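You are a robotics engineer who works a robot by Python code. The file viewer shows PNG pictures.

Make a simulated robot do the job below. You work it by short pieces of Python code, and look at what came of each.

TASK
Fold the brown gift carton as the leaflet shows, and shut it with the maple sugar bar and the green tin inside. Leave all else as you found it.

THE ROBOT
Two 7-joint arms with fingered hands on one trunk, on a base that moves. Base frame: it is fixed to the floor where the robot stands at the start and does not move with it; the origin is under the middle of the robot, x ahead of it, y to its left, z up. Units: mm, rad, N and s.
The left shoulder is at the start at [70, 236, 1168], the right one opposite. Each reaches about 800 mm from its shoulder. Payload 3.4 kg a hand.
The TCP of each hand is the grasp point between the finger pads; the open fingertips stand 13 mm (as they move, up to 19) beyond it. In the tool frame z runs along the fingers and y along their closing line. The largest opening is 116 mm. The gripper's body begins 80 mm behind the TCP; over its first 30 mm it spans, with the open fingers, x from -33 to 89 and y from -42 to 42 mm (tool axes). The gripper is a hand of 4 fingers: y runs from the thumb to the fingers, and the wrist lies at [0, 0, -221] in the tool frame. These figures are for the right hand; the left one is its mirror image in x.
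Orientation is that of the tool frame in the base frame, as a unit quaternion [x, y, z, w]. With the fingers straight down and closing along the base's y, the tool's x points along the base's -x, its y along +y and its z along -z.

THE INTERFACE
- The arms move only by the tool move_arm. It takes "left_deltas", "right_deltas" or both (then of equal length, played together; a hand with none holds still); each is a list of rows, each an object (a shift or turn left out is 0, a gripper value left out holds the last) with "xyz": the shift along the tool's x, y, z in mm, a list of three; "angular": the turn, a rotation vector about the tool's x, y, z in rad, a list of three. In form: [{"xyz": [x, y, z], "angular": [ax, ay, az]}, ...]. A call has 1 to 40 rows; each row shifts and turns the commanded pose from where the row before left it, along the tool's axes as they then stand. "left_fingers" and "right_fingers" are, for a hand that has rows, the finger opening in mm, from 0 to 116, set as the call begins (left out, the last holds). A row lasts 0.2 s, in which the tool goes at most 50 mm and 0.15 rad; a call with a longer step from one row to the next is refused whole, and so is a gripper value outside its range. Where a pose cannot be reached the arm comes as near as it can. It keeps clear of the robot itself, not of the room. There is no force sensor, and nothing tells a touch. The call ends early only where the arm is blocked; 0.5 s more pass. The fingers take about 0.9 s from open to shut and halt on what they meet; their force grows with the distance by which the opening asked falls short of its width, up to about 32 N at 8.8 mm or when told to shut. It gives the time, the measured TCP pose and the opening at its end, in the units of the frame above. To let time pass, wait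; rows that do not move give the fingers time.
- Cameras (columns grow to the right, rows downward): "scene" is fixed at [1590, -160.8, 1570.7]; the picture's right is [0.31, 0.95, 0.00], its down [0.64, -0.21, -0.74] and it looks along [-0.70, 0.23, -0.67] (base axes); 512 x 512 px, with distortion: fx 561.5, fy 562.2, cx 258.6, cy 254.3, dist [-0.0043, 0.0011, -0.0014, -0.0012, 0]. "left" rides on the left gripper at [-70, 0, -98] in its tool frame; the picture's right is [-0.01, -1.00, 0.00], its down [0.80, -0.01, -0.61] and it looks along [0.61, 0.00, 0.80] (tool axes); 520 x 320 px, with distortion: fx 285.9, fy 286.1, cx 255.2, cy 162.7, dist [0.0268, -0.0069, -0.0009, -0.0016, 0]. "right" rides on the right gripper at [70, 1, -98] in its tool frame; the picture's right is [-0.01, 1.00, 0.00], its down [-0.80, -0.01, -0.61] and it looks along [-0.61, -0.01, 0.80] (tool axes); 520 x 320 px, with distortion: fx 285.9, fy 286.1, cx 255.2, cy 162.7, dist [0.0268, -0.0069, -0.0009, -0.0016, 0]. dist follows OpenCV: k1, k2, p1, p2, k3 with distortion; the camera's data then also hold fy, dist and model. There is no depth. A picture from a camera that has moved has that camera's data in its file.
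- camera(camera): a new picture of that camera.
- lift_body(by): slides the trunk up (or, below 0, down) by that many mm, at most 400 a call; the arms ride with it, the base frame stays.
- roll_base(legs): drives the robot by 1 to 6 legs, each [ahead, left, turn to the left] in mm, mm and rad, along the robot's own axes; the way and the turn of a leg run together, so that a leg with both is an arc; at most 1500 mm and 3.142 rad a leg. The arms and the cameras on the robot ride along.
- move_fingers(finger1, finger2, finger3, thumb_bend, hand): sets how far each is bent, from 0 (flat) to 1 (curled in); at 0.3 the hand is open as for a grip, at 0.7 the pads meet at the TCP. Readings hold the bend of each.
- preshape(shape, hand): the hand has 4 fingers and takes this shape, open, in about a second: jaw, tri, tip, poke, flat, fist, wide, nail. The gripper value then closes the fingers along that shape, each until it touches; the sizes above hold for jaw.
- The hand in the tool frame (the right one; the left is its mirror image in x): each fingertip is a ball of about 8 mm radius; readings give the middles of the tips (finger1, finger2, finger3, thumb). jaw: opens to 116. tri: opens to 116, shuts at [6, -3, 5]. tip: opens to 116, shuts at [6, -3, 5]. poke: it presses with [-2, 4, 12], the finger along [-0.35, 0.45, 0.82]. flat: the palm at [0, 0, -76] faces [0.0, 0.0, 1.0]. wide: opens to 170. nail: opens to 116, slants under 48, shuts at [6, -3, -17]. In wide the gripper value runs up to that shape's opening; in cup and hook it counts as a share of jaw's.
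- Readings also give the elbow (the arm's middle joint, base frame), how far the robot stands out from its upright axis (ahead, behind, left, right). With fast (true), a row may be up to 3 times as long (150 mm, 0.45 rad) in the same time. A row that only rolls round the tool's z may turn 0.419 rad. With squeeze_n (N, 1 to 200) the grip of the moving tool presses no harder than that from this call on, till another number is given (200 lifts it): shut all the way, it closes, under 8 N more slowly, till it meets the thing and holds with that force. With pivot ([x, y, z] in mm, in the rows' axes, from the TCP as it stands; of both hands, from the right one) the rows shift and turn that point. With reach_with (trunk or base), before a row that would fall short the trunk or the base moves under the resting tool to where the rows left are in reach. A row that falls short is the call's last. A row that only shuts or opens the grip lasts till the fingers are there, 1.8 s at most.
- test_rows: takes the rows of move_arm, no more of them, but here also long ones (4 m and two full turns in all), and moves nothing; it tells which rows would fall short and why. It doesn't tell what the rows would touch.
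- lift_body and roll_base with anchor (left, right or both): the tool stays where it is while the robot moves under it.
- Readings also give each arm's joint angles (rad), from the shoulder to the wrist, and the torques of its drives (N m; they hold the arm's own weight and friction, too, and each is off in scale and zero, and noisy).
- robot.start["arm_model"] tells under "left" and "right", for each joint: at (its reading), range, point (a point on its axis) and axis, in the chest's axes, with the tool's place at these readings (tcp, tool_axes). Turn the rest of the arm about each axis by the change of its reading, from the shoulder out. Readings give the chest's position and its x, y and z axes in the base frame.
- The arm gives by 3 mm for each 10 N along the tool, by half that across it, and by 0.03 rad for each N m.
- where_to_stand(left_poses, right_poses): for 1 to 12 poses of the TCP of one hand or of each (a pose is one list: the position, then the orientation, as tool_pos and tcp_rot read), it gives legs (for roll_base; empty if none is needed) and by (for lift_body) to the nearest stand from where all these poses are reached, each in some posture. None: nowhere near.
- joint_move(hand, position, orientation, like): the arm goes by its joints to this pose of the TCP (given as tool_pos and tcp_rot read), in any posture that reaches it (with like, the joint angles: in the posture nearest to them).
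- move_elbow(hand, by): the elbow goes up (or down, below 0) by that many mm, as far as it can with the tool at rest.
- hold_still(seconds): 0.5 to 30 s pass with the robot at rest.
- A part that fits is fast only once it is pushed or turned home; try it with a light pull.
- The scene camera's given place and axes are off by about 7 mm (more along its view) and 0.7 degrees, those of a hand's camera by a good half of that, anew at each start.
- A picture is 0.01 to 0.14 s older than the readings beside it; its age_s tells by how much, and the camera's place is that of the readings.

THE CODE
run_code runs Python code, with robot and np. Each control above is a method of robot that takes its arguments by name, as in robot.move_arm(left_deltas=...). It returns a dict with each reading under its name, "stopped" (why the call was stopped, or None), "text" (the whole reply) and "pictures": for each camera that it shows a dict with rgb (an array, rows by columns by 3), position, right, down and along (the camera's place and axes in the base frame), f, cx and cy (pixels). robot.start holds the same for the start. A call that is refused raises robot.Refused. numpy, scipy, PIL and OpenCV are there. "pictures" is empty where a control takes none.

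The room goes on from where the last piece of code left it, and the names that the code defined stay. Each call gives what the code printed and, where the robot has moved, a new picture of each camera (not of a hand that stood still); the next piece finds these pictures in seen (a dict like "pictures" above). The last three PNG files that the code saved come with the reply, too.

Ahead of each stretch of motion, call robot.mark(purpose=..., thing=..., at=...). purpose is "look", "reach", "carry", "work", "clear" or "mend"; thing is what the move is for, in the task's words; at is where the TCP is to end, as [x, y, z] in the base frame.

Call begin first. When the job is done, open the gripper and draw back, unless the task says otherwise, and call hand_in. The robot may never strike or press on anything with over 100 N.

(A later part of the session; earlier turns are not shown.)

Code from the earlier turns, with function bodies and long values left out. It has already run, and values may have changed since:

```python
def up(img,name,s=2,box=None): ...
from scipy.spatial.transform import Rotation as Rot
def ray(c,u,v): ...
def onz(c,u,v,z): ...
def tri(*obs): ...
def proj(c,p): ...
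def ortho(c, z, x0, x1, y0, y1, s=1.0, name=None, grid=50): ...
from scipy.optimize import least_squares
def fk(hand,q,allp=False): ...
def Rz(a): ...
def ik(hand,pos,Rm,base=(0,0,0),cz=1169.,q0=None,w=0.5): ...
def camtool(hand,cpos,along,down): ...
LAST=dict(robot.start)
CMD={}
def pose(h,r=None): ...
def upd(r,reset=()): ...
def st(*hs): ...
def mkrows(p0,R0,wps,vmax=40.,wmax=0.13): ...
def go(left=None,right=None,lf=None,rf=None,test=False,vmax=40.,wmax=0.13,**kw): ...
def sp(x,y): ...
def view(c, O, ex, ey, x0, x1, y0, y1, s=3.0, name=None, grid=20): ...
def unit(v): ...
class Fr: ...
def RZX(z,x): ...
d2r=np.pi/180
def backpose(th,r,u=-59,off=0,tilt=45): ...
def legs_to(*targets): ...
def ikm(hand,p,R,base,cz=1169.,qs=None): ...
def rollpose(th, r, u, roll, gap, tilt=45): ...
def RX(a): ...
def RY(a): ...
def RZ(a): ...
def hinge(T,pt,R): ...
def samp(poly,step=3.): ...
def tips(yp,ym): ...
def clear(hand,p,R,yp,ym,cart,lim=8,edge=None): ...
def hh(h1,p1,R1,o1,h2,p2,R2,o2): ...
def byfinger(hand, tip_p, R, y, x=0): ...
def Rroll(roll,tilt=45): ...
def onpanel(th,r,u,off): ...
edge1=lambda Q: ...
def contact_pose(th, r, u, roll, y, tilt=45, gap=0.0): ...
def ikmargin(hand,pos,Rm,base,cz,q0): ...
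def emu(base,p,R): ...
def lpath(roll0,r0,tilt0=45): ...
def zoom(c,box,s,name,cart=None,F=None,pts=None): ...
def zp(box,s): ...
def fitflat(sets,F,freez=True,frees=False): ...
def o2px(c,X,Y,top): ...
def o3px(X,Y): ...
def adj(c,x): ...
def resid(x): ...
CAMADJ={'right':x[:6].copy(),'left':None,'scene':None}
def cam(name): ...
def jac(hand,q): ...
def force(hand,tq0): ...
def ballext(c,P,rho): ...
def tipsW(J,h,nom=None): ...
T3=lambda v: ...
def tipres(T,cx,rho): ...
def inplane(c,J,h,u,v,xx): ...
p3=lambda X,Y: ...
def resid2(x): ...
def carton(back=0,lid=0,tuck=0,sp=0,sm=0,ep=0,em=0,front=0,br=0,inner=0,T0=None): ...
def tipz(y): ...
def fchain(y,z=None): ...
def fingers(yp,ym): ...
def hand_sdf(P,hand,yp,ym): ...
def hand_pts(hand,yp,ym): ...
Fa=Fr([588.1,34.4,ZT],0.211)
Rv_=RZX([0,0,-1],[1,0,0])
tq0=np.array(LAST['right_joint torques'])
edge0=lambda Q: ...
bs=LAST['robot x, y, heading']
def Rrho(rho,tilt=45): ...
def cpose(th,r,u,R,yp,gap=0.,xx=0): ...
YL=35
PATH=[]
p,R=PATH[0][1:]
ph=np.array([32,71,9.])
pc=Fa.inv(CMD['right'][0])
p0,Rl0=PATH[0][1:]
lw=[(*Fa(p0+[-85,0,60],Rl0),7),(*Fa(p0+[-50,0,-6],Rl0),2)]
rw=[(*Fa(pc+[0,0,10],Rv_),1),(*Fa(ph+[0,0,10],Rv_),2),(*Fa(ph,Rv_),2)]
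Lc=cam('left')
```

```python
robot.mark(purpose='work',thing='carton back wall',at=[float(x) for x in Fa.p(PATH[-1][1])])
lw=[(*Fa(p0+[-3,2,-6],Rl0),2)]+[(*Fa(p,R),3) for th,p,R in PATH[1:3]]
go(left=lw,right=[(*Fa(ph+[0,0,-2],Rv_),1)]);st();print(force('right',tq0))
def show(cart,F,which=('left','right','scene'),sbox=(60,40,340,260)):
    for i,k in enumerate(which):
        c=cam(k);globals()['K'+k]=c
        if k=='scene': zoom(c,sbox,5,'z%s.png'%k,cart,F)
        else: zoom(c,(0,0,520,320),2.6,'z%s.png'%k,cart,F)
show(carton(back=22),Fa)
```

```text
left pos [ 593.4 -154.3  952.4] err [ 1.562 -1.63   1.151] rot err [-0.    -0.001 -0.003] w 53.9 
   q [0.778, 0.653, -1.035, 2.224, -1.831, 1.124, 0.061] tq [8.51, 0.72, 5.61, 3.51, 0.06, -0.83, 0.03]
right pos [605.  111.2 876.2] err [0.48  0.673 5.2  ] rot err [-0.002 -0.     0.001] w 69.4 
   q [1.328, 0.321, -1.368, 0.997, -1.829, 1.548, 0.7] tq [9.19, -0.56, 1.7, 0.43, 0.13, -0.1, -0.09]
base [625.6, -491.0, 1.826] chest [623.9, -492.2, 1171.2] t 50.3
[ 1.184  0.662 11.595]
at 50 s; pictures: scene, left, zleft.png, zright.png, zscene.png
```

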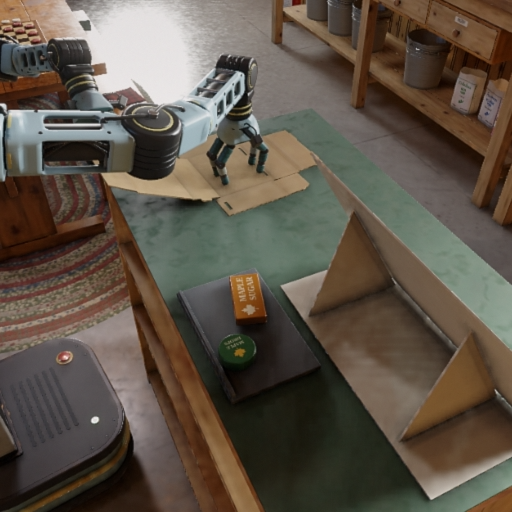

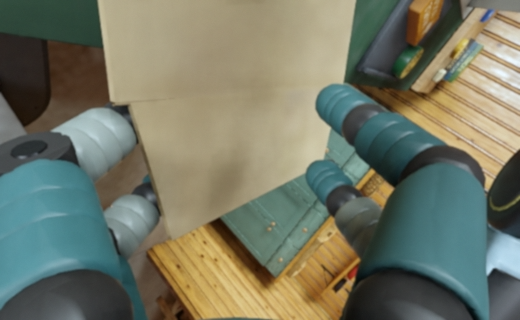

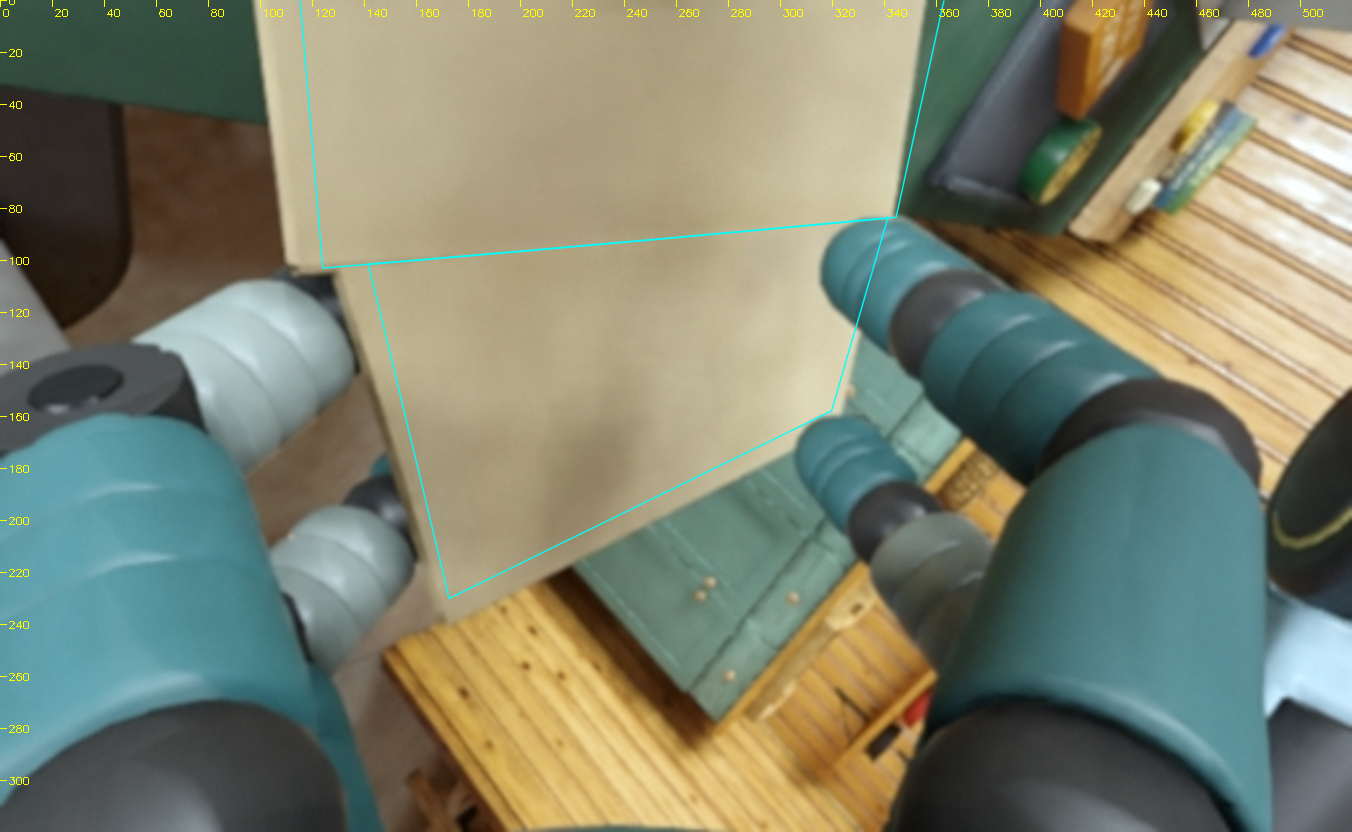

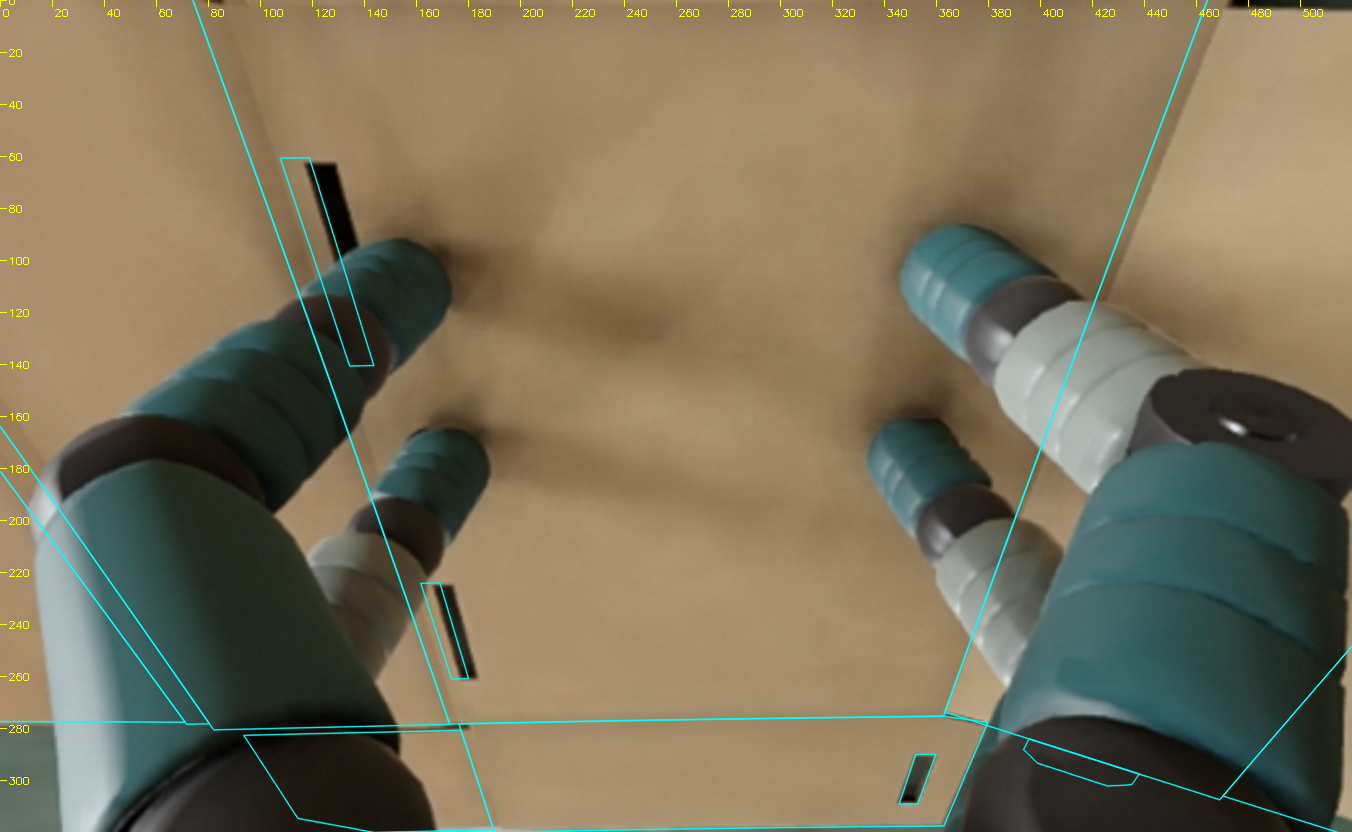

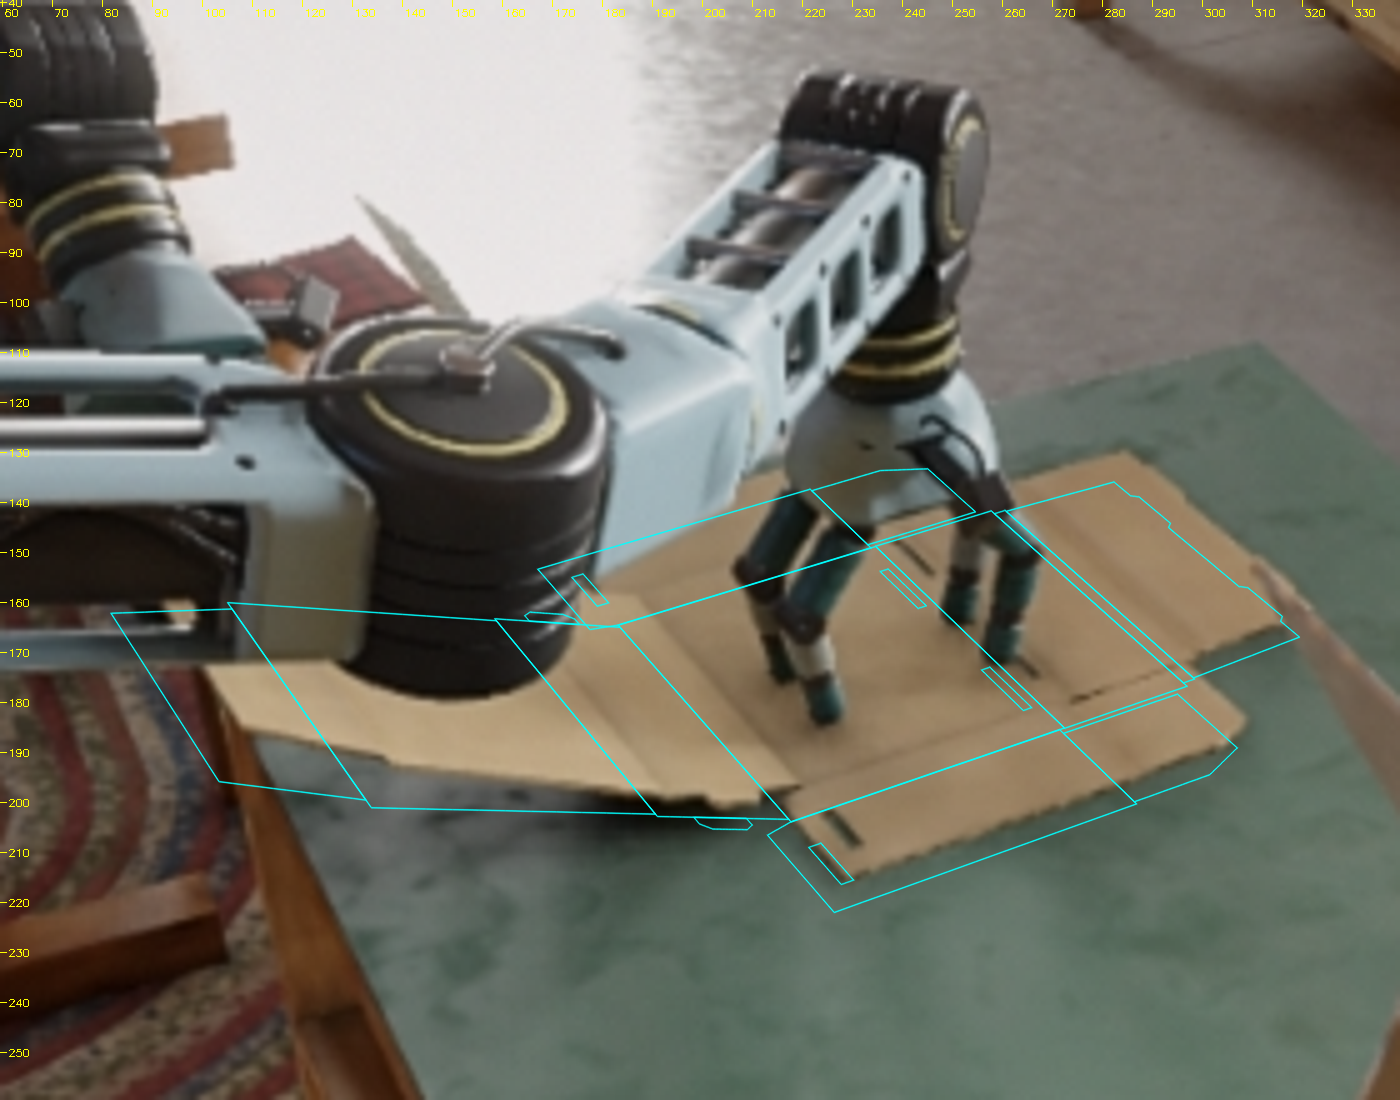

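```python
def armclear(h,cart,F,J=None):
    J=J or LAST;p,R=pose(h,J);w=F.inv(p-221*R[:,2]);e=F.inv(J[h+'_elbow']);out=[]
    P=np.vstack([samp(cart[k],6) for k in('lid','tuck')]);s=np.clip((P-e)@(w-e)/((w-e)@(w-e)),0,1)
    return (np.linalg.norm(P-e-s[:,None]*(w-e),axis=1)-(58-16*s)).min()
print(Fa.inv(LAST['right_elbow']))
for th in(50,60,65,70,75,80): print(th,round(armclear('right',carton(back=th),Fa),1),round(armclear('right',carton(back=th,lid=8),Fa),1))
# scene camera mount, from the blank (flat part) and the right fingertips
zs=zp((60,40),5)
so=[((148,-12.6,0),zs(843,882)),((119,1.2,0),zs(847,826)),((85,0,0),zs(800,785)),((136,190,0),zs(1238,738)),((146.3,169,0),zs(1190,752)),((-79,262.5,0),zs(1128,452)),((79,262.5,0),zs(1314,612)),((87.5,131,0),zs(1073,701))]
Fa2=Fr(Fa.p(-0.5,-2,0),Fa.a)
Sraw=robot.camera(camera='scene')['pictures']['scene'];tw=tipsW(LAST,'right');print(proj(Sraw,tw),[zs(*a) for a in[(826,709),(780,670),(960,614),(1003,648)]])
def f(y):
    c=adj(Sraw,y);ob=np.array([zs(*a) for a in[(826,709),(780,670),(960,614),(1003,648)]])
    return np.r_[(proj(c,[Fa2.p(m) for m,_ in so])-np.array([o for _,o in so])).ravel()*[1,1,1,1,1,1,.3,.3,.3,.3,1,1,.3,.3,1,1],(proj(c,tw)-ob).ravel(),y[:3]/0.012,y[3:]/10]
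r=least_squares(f,np.zeros(6));print(r.x,r.fun);CAMADJ['scene']=r.x.copy();Fa=Fa2
```

```text
[ 205.914 -179.303  247.7  ]
50 64.4 48.2
60 37.1 22.3
65 24.3 10.1
70 12.1 -1.6
75 0.3 -13.0
80 -11.1 -24.0
[[222.206 188.724]
 [214.358 179.839]
 [248.068 168.785]
 [256.94  176.355]] [(224.8, 181.4), (215.6, 173.6), (251.6, 162.4), (260.2, 169.2)]
[-0.007 -0.002 -0.007 -2.762  5.343  0.897] [ 0.003 -0.65  -1.422  0.744 -0.132  0.423  0.582 -1.244  1.803 -0.489 -0.433 -0.178 -0.188 -0.296 -0.23  -0.22   0.383  0.575  1.755 -0.531 -0.447
 -0.137 -0.185  0.662 -0.579 -0.189 -0.552 -0.276  0.534  0.09 ]
at 50 s; pictures: none, as the robot has not moved
```

```python
from scipy.spatial.transform import Slerp
def blend(Ra,Rb,t): return Slerp([0,1],Rot.from_matrix([Ra,Rb]))(t).as_matrix()
Y2=21;P2=[]
for th,r,u,R in[(34,165,-53,Rrho(36)),(44,112,-54,blend(Rrho(48),Rroll(60),.4)),(51,70,-56,blend(Rrho(62),Rroll(63),.8))]:
    p,R,off=cpose(th,r,u,R,Y2);P2.append((p,R));print(th,off,p,clear('left',p,R,Y2,Y2,carton(back=th),10,edge0),hh('left',p,R,(Y2,Y2),'right',ph,Rv_,(43,43)))
GR,GU=43.,-60.
def grip(th): return onpanel(th,GR,GU,-0.9),Rroll(th)
p,R=grip(65);P2.append((p,R))
for th in(52,55,60): print(th,clear('left',p,R,Y2,Y2,carton(back=th),10,edge0))
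print(clear('left',p,R,9,9,carton(back=65),10,edge0),hh('left',p,R,(Y2,Y2),'right',ph,Rv_,(43,43)))
print(clear('left',*grip(90),9,9,carton(back=90),10,edge0))
go(left=[(*Fa(p,R),3) for p,R in P2],test=True)
```

```text
34 -14.5 [ -44.522 -132.556   95.795] ['f+a/lid 0.0', 'f+b/lid 5.8', 'f-b/lid 9.3', 'f+b/tuck 2.5'] (np.float64(118.7), 'f-a', 'f+b')
44 -14.5 [-51.513 -74.115  81.039] ['f+a/lid 6.9', 'f+b/lid 0.1'] (np.float64(74.7), 'f-a', 'f+b')
51 -10.5 [-58.173 -34.613  60.102] ['f+a/back 4.8', 'f+a/lid 6.1', 'f+b/lid 0.2', 'body/lid 9.8'] (np.float64(49.8), 'f-b', 'f+b')
52 ['f+a/back 7.5', 'f+b/back 1.5', 'f+b/lid 3.1', 'body/lid 8.4', 'f+a/table 7.8']
55 ['f+a/back 9.1', 'f+b/back 4.5', 'f+b/lid 6.1', 'body/lid 8.4', 'f+a/table 7.8']
60 ['f+b/back 9.3', 'body/lid 8.4', 'f+a/table 7.8']
['f+a/back 2.0', 'f+b/back 2.0', 'f-a/back 0.2', 'f-b/back 0.3', 'f+a/tab-1 8.6', 'f-a/tab-1 7.2', 'f+b/lid 6.0', 'f-b/lid 4.6', 'body/lid 8.4'] (np.float64(40.5), 'f-b', 'f+b')
['f+a/back 2.0', 'f+b/back 2.0', 'f-a/back 0.2', 'f-b/back 0.3', 'f+a/tab-1 8.6', 'f-a/tab-1 7.2', 'f+b/lid 6.0', 'f-b/lid 4.6', 'body/lid 8.4']
12 rows: every row is in reach
left fingertips at the last pose, as now bent (base frame): [[531.0, -28.0, 873.0], [559.0, -32.0, 897.0], [546.0, 30.0, 927.0], [517.0, 35.0, 903.0]]
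at 50 s; pictures: scene
```

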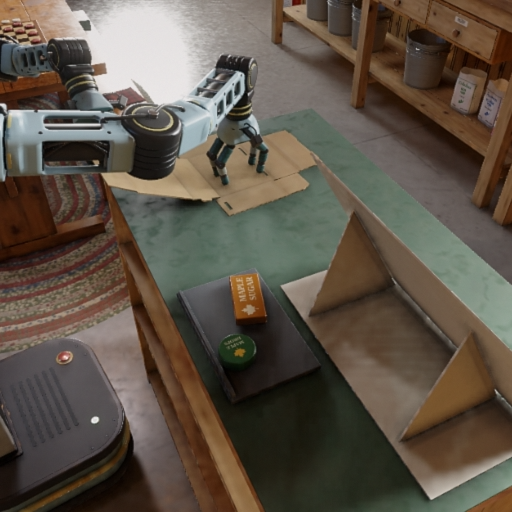

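```python
go(left=[(*Fa(p,R),3) for p,R in P2],lf=26);st();print(force('right',tq0),LAST['left_fingertips'])
show(carton(back=52),Fa)
```

```text
left pos [532.5  -1.3 903.4] err [-0.838 -2.506  0.809] rot err [ 0.007 -0.004 -0.008] w 25.6 
   q [0.726, 0.534, -0.951, 1.791, -1.991, 0.939, 0.653] tq [11.57, -0.63, 5.72, 4.32, 0.13, -0.92, 0.13]
right pos [604.8 111.2 876.2] err [0.28  0.673 5.2  ] rot err [ 0.004 -0.002  0.003] w 63.1 
   q [1.328, 0.323, -1.37, 1.005, -1.833, 1.546, 0.705] tq [9.39, 0.52, 1.86, 0.82, 0.03, -0.14, -0.03]
base [625.6, -491.0, 1.826] chest [623.5, -492.3, 1171.2] t 53.4
[ 0.615  0.088 11.208] [[-17.7, 21.3, 5.1], [19.1, 20.3, 4.2], [19.6, -21.6, 5.3], [-18.2, -21.1, 5.6]]
at 53 s; pictures: scene, right, left, zleft.png, zright.png, zscene.png
```

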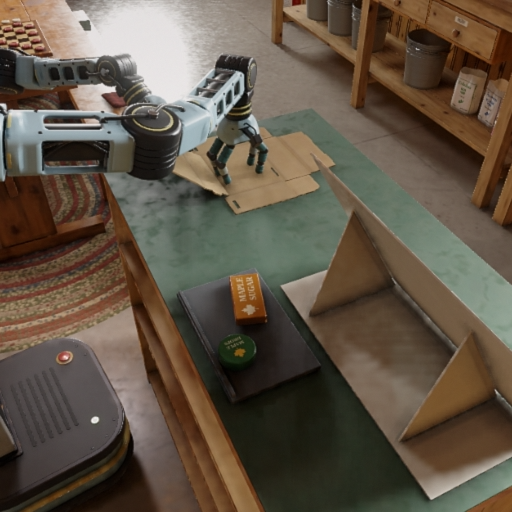

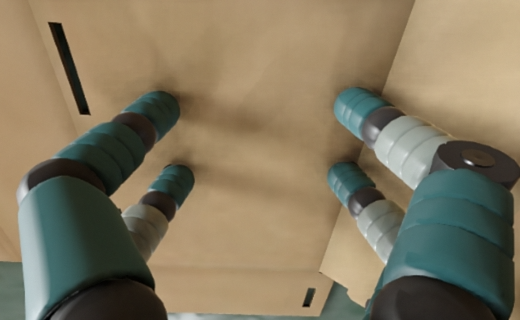

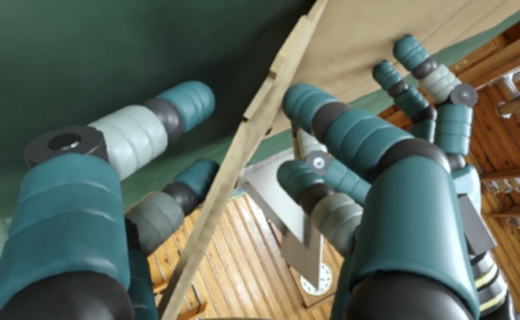

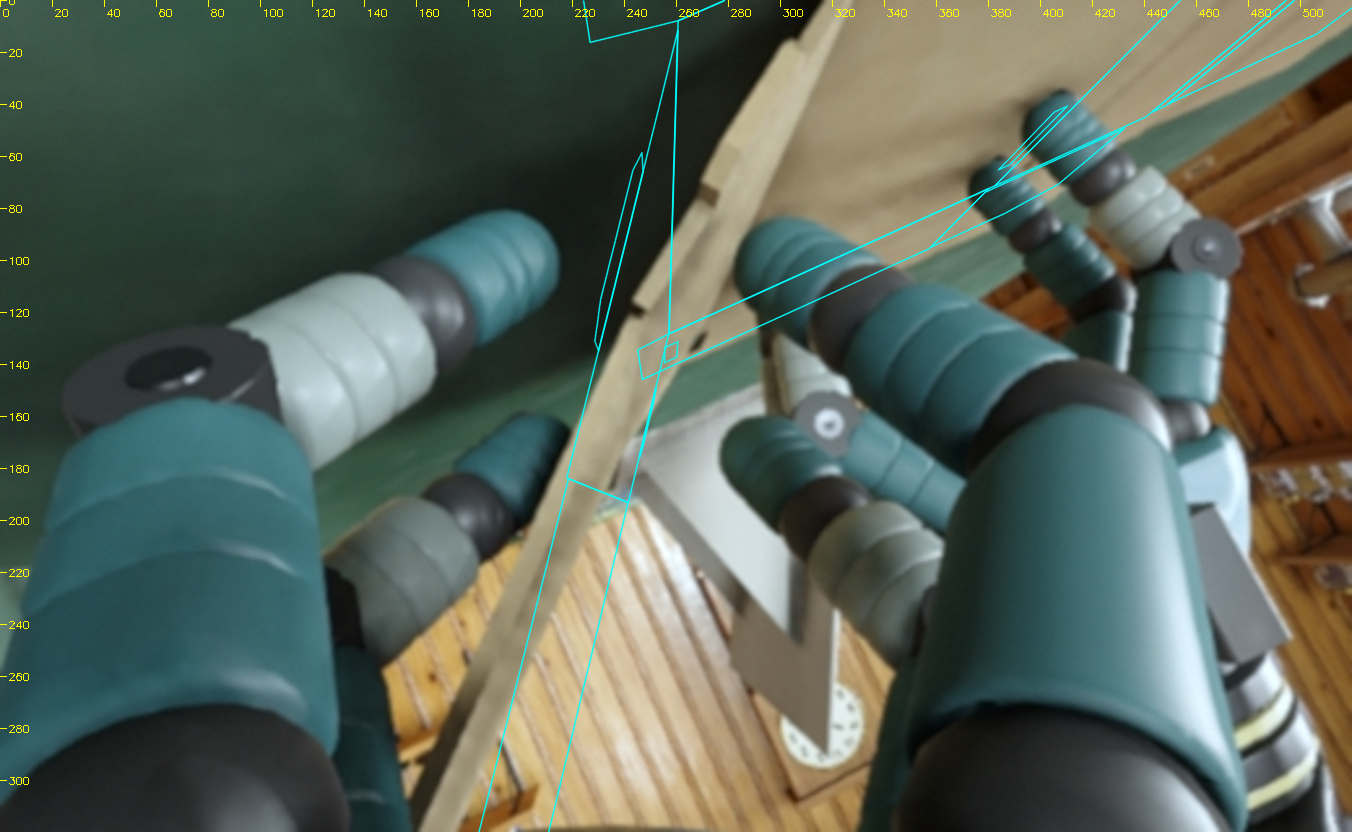

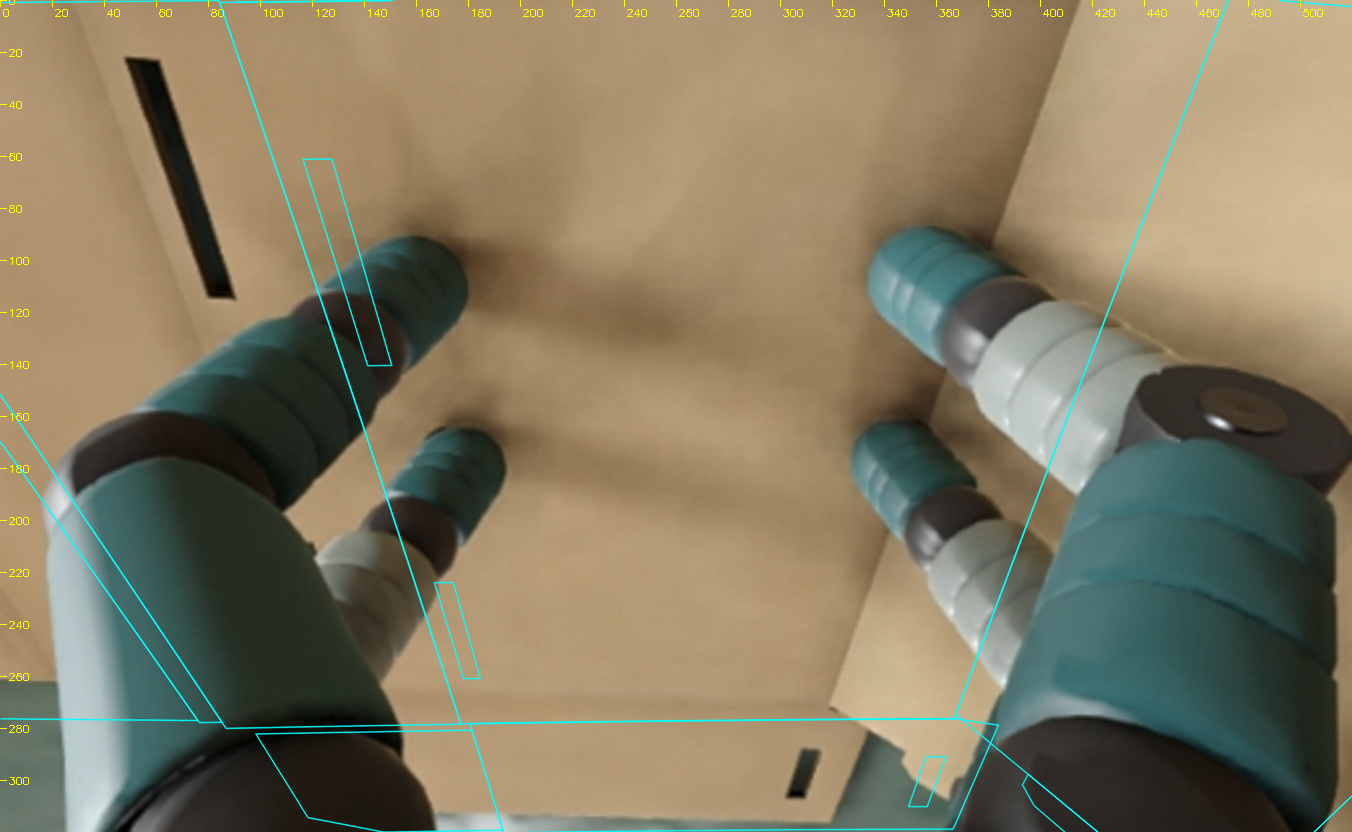

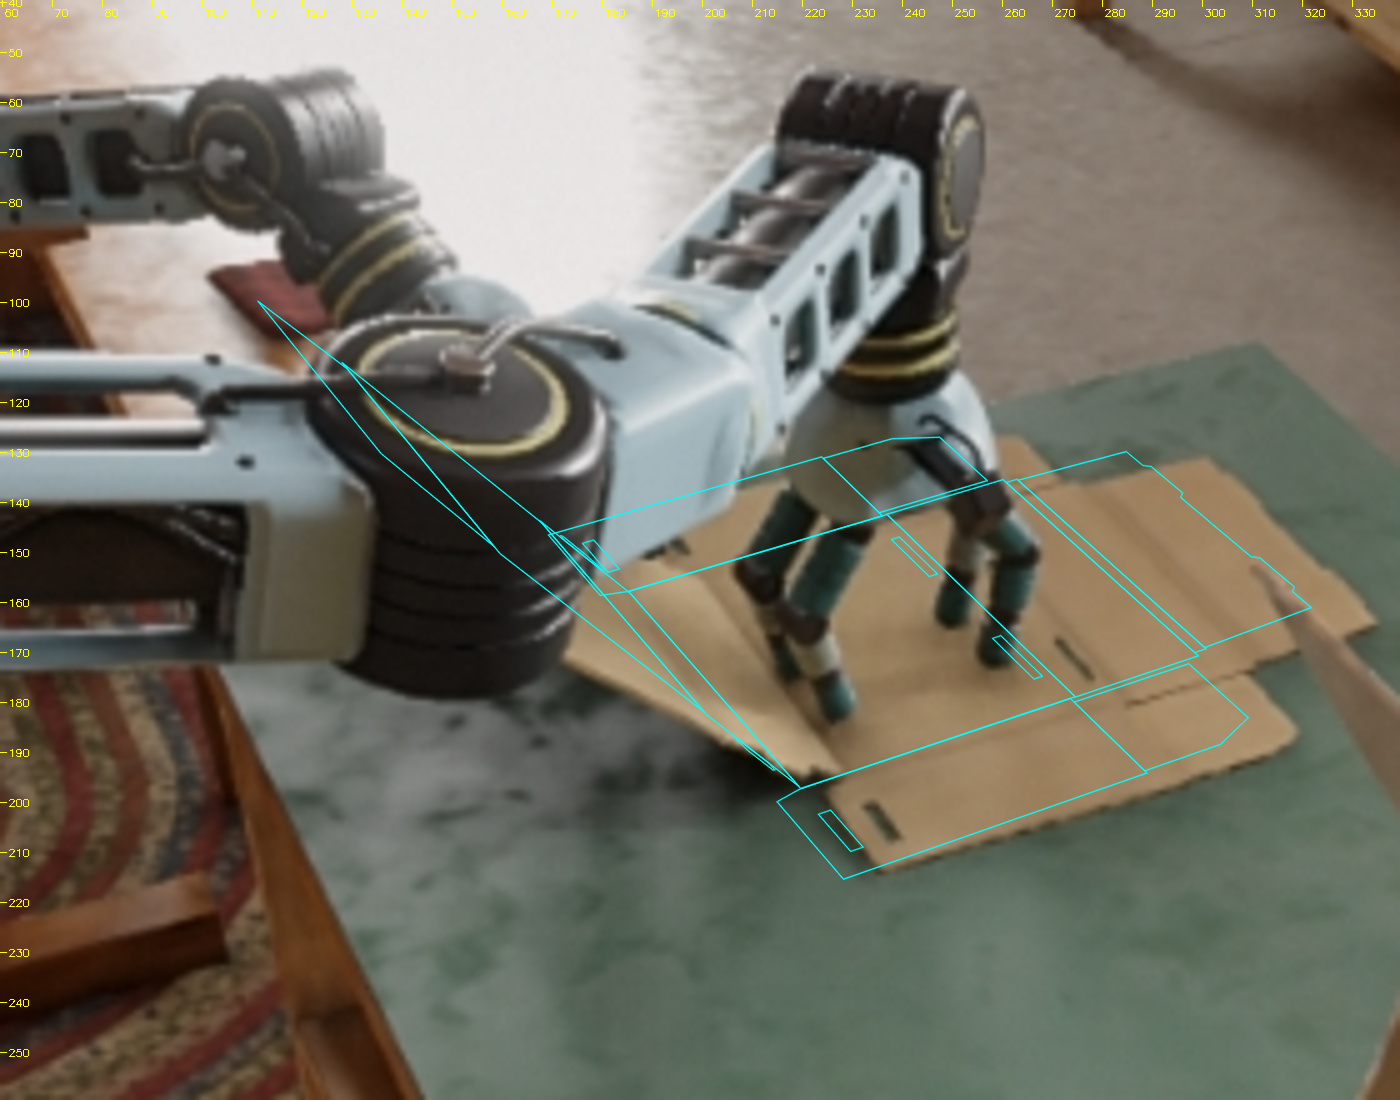

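```python
Z26=zp((0,0),2.6)
def pt(cart,spec):
    if len(spec)==2: return cart[spec[0]][spec[1]]
    return (cart[spec[0]][spec[1]]+cart[spec[0]][spec[2]])/2
def fit(obs,F,ang,free,lines=(),pose6=False,verbose=True):
    def mk(x):
        G=Fr([x[0],x[1],F.O[2]],x[2]);a=dict(ang);a.update(zip(free,x[3:3+len(free)]));T=np.eye(4)
        if pose6: T[:3,:3]=RX(x[-3])@RY(x[-2]);T[2,3]=x[-1]
        return G,a,T
    def f(x):
        G,a,T=mk(x);c=carton(**a,T0=T);r=[]
        for k,spec,uv in obs: r+=list(proj(k,G.p(pt(c,spec)))[0]-np.array(uv))
        for k,(nm,i,j),uv in lines:
            o,d=ray(k,*uv);A,B=G.p(c[nm][i]),G.p(c[nm][j]);nn=unit(np.cross(A-o,B-o));r.append(nn@d*k['f'])
        return np.array(r)
    x0=[F.O[0],F.O[1],F.a]+[ang.get(k,0) for k in free]+([0,0,0] if pose6 else [])
    r=least_squares(f,x0,loss='soft_l1',f_scale=2.);G,a,T=mk(r.x)
    if verbose: print('O',G.O,'deg',round(G.a/d2r,2),{k:round(float(v),1) for k,v in a.items()},r.x[-3:] if pose6 else '','res',np.round(r.fun,1))
    return (G,a,T) if pose6 else (G,a)
zs=zp((60,40),5)
obs=[(Kright,('fslot1',1,2),Z26(143,59)),(Kright,('fslot1',0,3),Z26(222,297)),(Kright,('slotm',0,3),Z26(811,750)),(Kright,('slotm',1,2),Z26(795,797)),(Kright,('back',0),Z26(830,708)),(Kright,('sidem',2),Z26(832,821)),
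(Kscene,('sidep',2),zs(880,873)),(Kscene,('slotp',0,2),zs(882,821)),(Kscene,('inner',11),zs(1207,458)),(Kscene,('inner',2),zs(1378,622)),
(Kleft,('back',3),Z26(640,305)),(Kleft,('slotp',0,2),Z26(697,342)),(Kleft,('tab-1',2),Z26(797,45)),(Kleft,('tab-1',3),Z26(730,148))]
lines=[(Kright,('back',0,1),Z26(1078,0)),(Kright,('back',0,1),Z26(990,248)),(Kleft,('lid',0,3),Z26(500,620)),(Kleft,('lid',0,3),Z26(415,815)),(Kscene,('lid',1,2),zs(570,665))]
Fb,ang=fit(obs,Fa,dict(back=40,lid=5),['back','lid'],lines)
print(Fa.inv(Fb.O));p,R=pose('left');print([Fb.inv(t) for t in tipsW(LAST,'left')])
show(carton(**ang),Fb,('left','right'))
```

```text
O [586.384  58.203 864.   ] deg 7.5 {'back': 31.3, 'lid': 11.7}  res [-1.2 -0.3 -0.4 -0.   2.3 -0.4  2.   1.   2.2 -0.8  1.3  1.2 -0.7 -0.4 -0.6  0.3  0.1 -0.  -0.4  0.  -1.6 -0.4  3.3 -1.5  3.2  0.7  2.  -1.1 -0.9
 -1.3  0.1  0.   0.5]
[ 3.807 25.634  0.   ]
[array([-69.077, -64.893,  15.662]), array([-43.124, -73.574,  40.303]), array([-44.81 , -35.557,  57.879]), array([-71.933, -26.386,  33.191])]
at 53 s; pictures: zleft.png, zright.png
```

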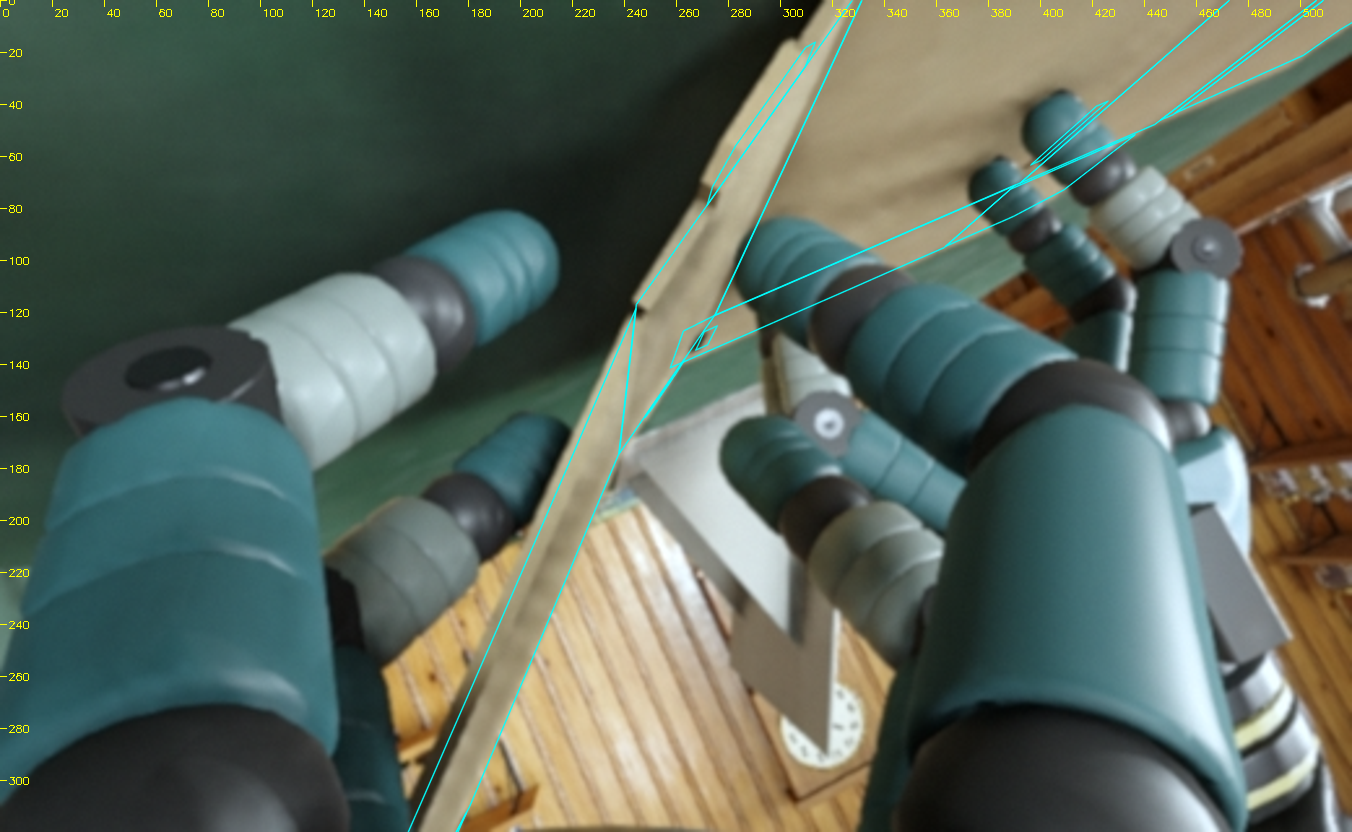

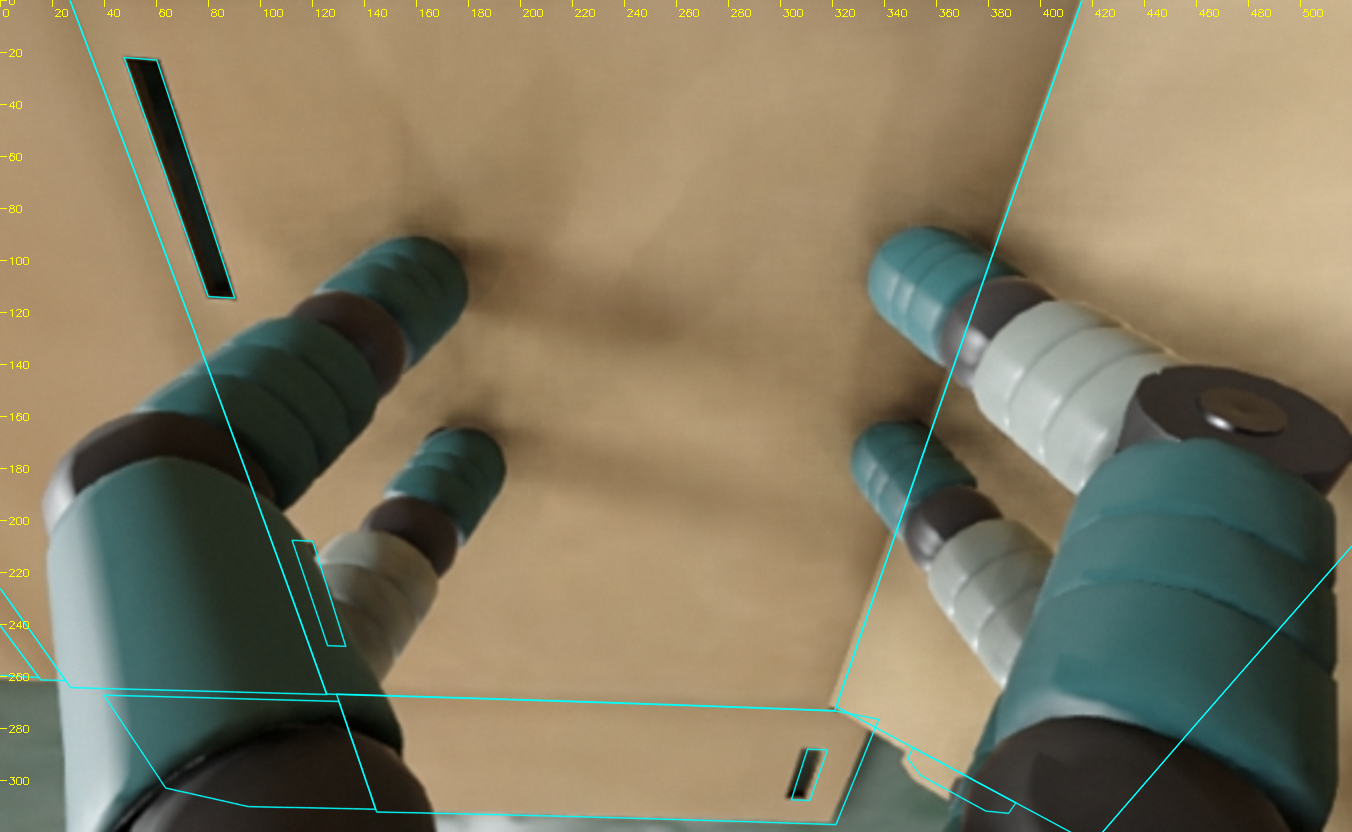

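```python
P3=[]
for th,r,u,R in[(42,68,-56,Rroll(62)),(52,60,-56,Rroll(65))]:
    p,R,off=cpose(th,r,u,R,Y2);P3.append((p,R));print(th,off,p,clear('left',p,R,Y2,Y2,carton(back=th),10))
GU=-59;P3.append(grip(67))
print(Fb.inv(pose('left')[0]),P3[-1][0],armclear('right',carton(back=67,lid=10),Fb))
tqL=np.array(LAST['left_joint torques'])
go(left=[(*Fb(p,R),3) for p,R in P3],right=[(CMD['right'][0]+[0,0,-3],CMD['right'][1],1)]);st();print(force('right',tq0),force('left',tqL),LAST['left_fingertips'])
show(carton(back=54,lid=10),Fb)
```

```text
42 -16.5 [-59.536 -44.692  46.22 ] ['f+b/lid 0.1', 'body/lid 8.0']
52 -11.0 [-59.536 -28.07   52.588] ['f+a/back 6.1', 'f+b/back 5.0', 'f+b/lid 0.1', 'body/lid 8.0']
[-61.192 -51.957  39.4  ] [-59.   -17.63  39.23] -6.748659624646351
left pos [530.9  30.  903.9] err [ 0.709 -3.02   0.67 ] rot err [ 0.001 -0.003 -0.005] w 25.6 
   q [0.822, 0.436, -0.942, 1.555, -1.812, 1.007, 0.445] tq [12.57, 0.43, 6.25, 4.55, 0.02, -1.08, 0.19]
right pos [604.7 111.5 876. ] err [0.18  0.973 8.   ] rot err [0.006 0.001 0.003] w 63.5 
   q [1.328, 0.319, -1.37, 0.995, -1.833, 1.543, 0.7] tq [6.42, -0.1, 0.18, -0.33, 0.04, -0.26, -0.12]
base [625.6, -491.0, 1.826] chest [624.3, -493.5, 1171.4] t 55.8
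[ 1.319 -0.396 17.562] [ 2.01   0.298 -1.754] [[-17.7, 21.3, 5.1], [19.0, 19.9, 4.9], [19.6, -21.6, 5.3], [-18.2, -21.1, 5.6]]
at 56 s; pictures: scene, left, zleft.png, zright.png, zscene.png
```

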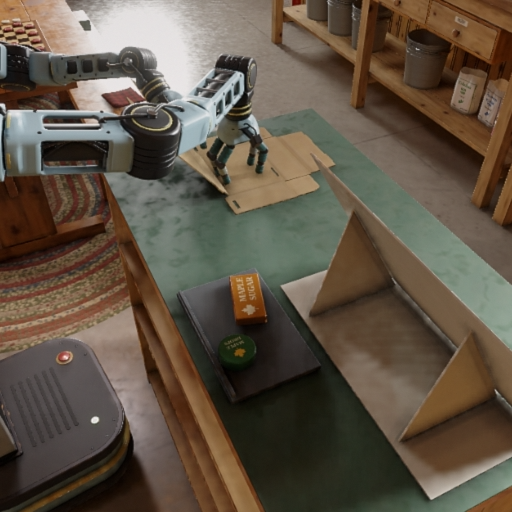

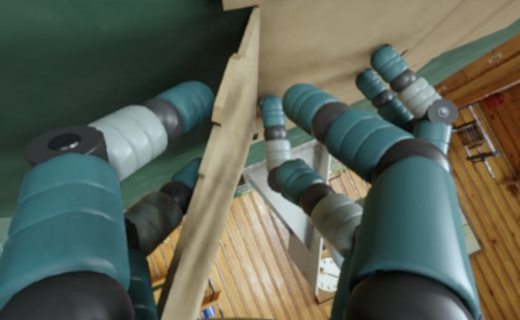

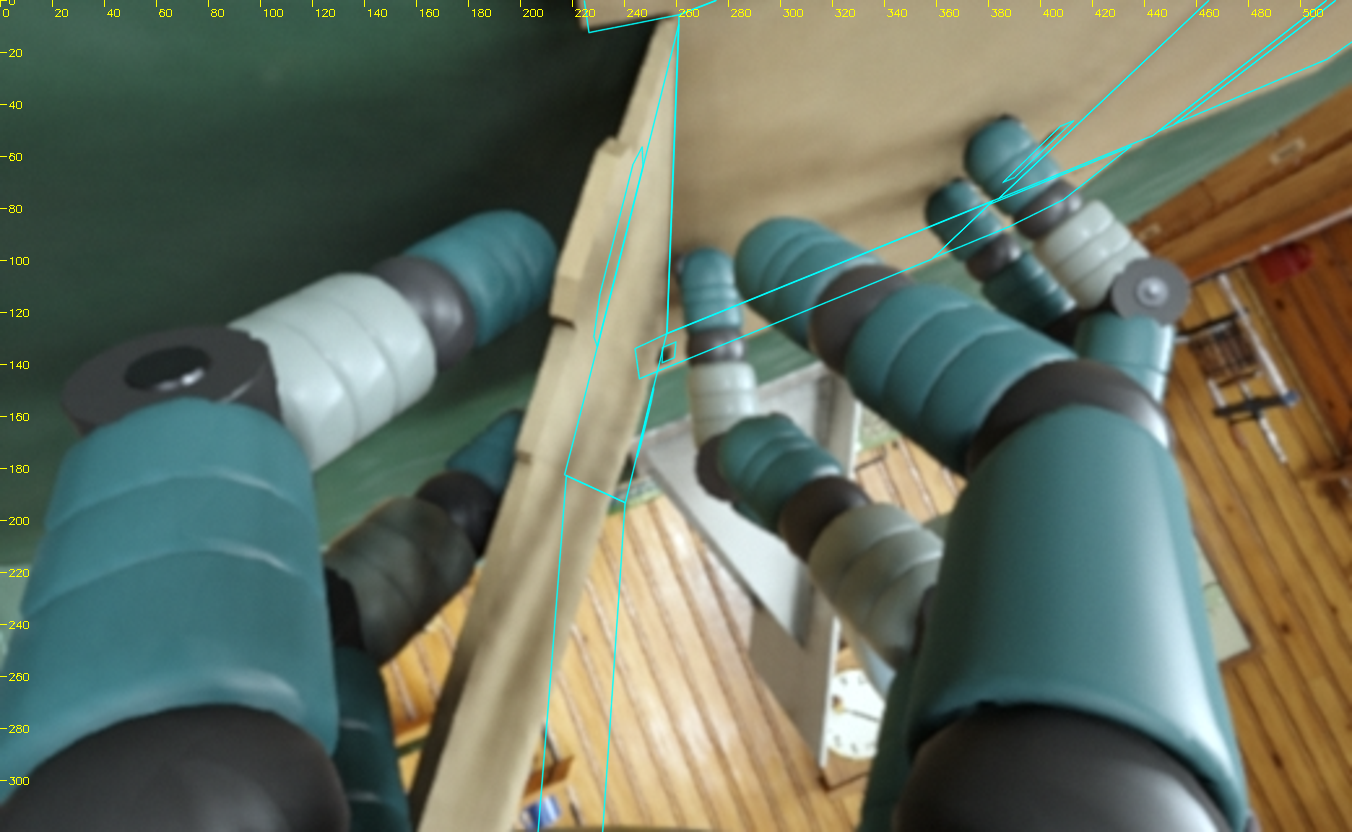

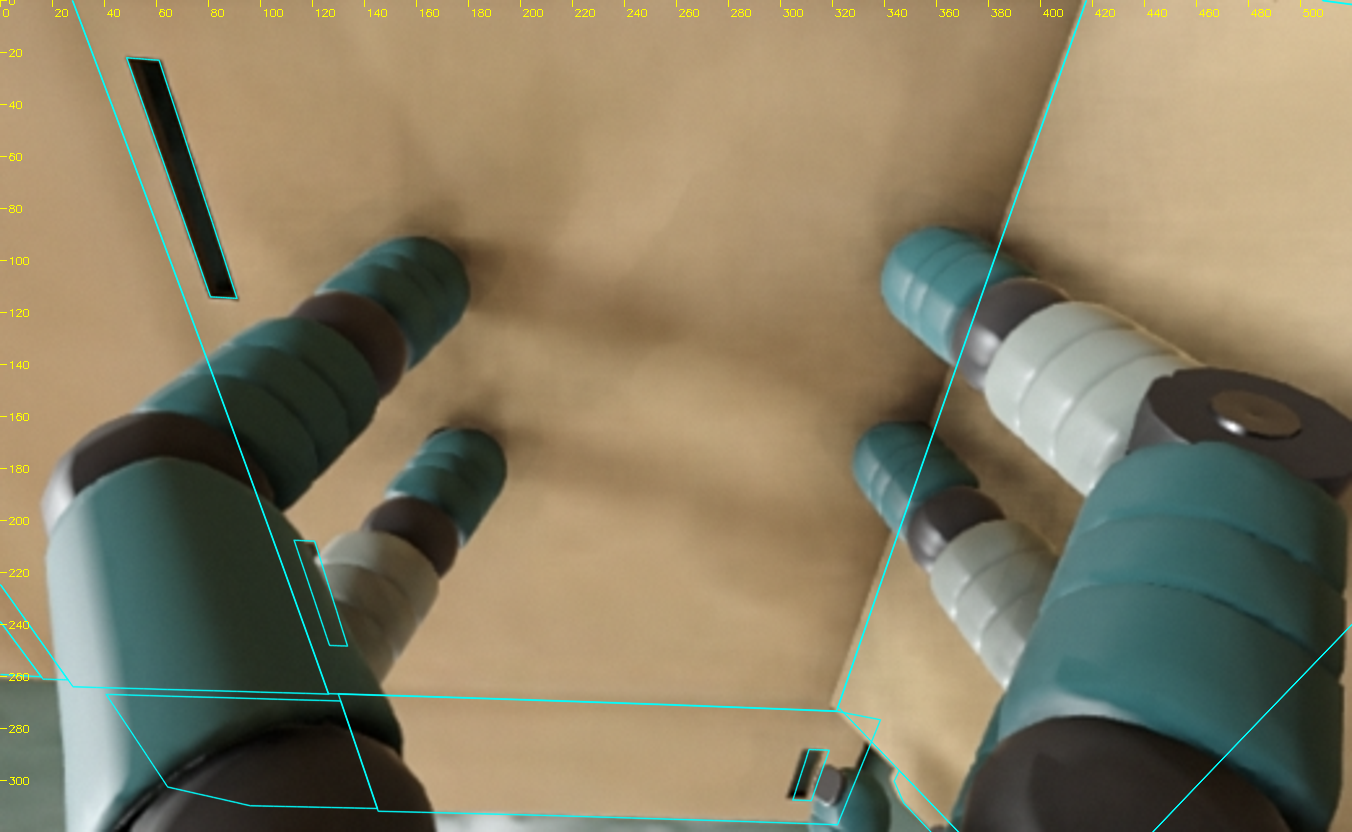

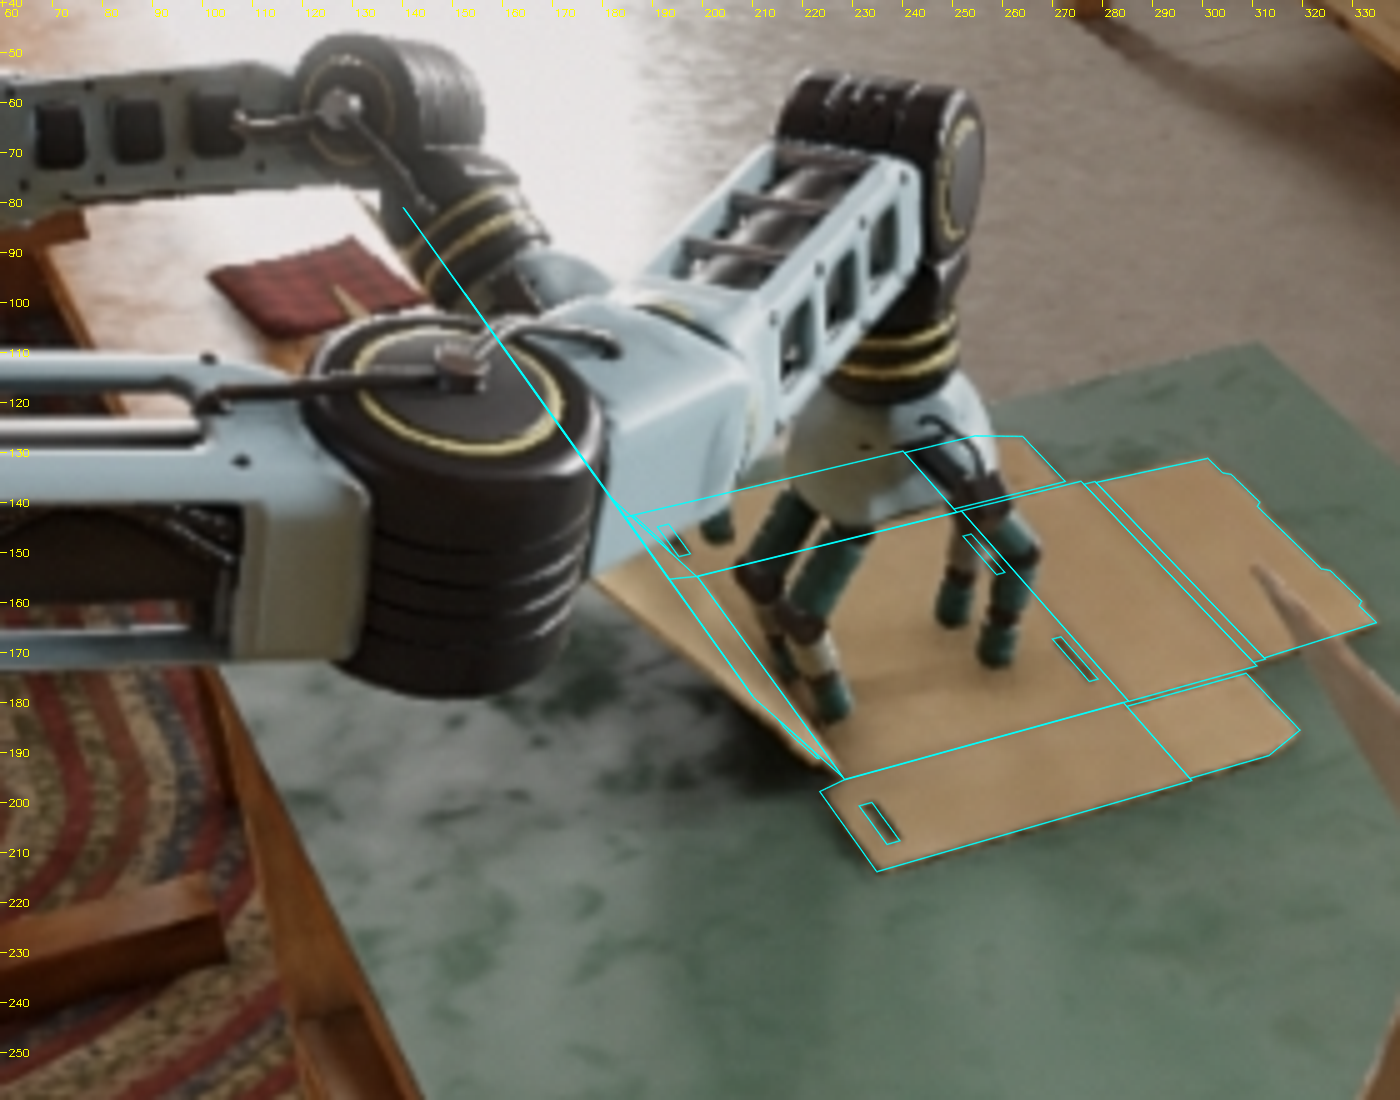

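```python
go(left=[(*Fb(*grip(65)),1)]+[(*Fb(*grip(65)),2)],lf=0);st();print(force('right',tq0),force('left',tqL),LAST['left_fingertips'],LAST['left_bend'])
show(carton(back=65,lid=3),Fb)
```

```text
left pos [532.3  28.8 903.5] err [ 1.932 -2.873  0.909] rot err [ 0.003 -0.002 -0.009] w 3.9 
   q [0.806, 0.449, -0.944, 1.581, -1.834, 0.976, 0.436] tq [12.44, -0.84, 5.98, 5.02, 0.39, -1.05, 0.12]
right pos [604.7 111.6 876. ] err [0.18  1.073 8.   ] rot err [0.006 0.001 0.003] w 63.5 
   q [1.328, 0.319, -1.37, 0.997, -1.833, 1.543, 0.7] tq [6.41, 0.28, 0.16, 0.08, 0.09, -0.39, -0.08]
base [625.6, -491.0, 1.826] chest [624.2, -493.3, 1171.4] t 57.0
[ 1.591 -0.644 17.723] [ 0.219  1.145 -2.065] [[-18.3, 15.9, 4.5], [18.8, 23.2, 4.8], [18.7, -7.1, 4.9], [-18.0, -4.2, 3.9]] [0.64, 0.59, 0.7, 0.7]
at 57 s; pictures: scene, left, zleft.png, zright.png, zscene.png
```

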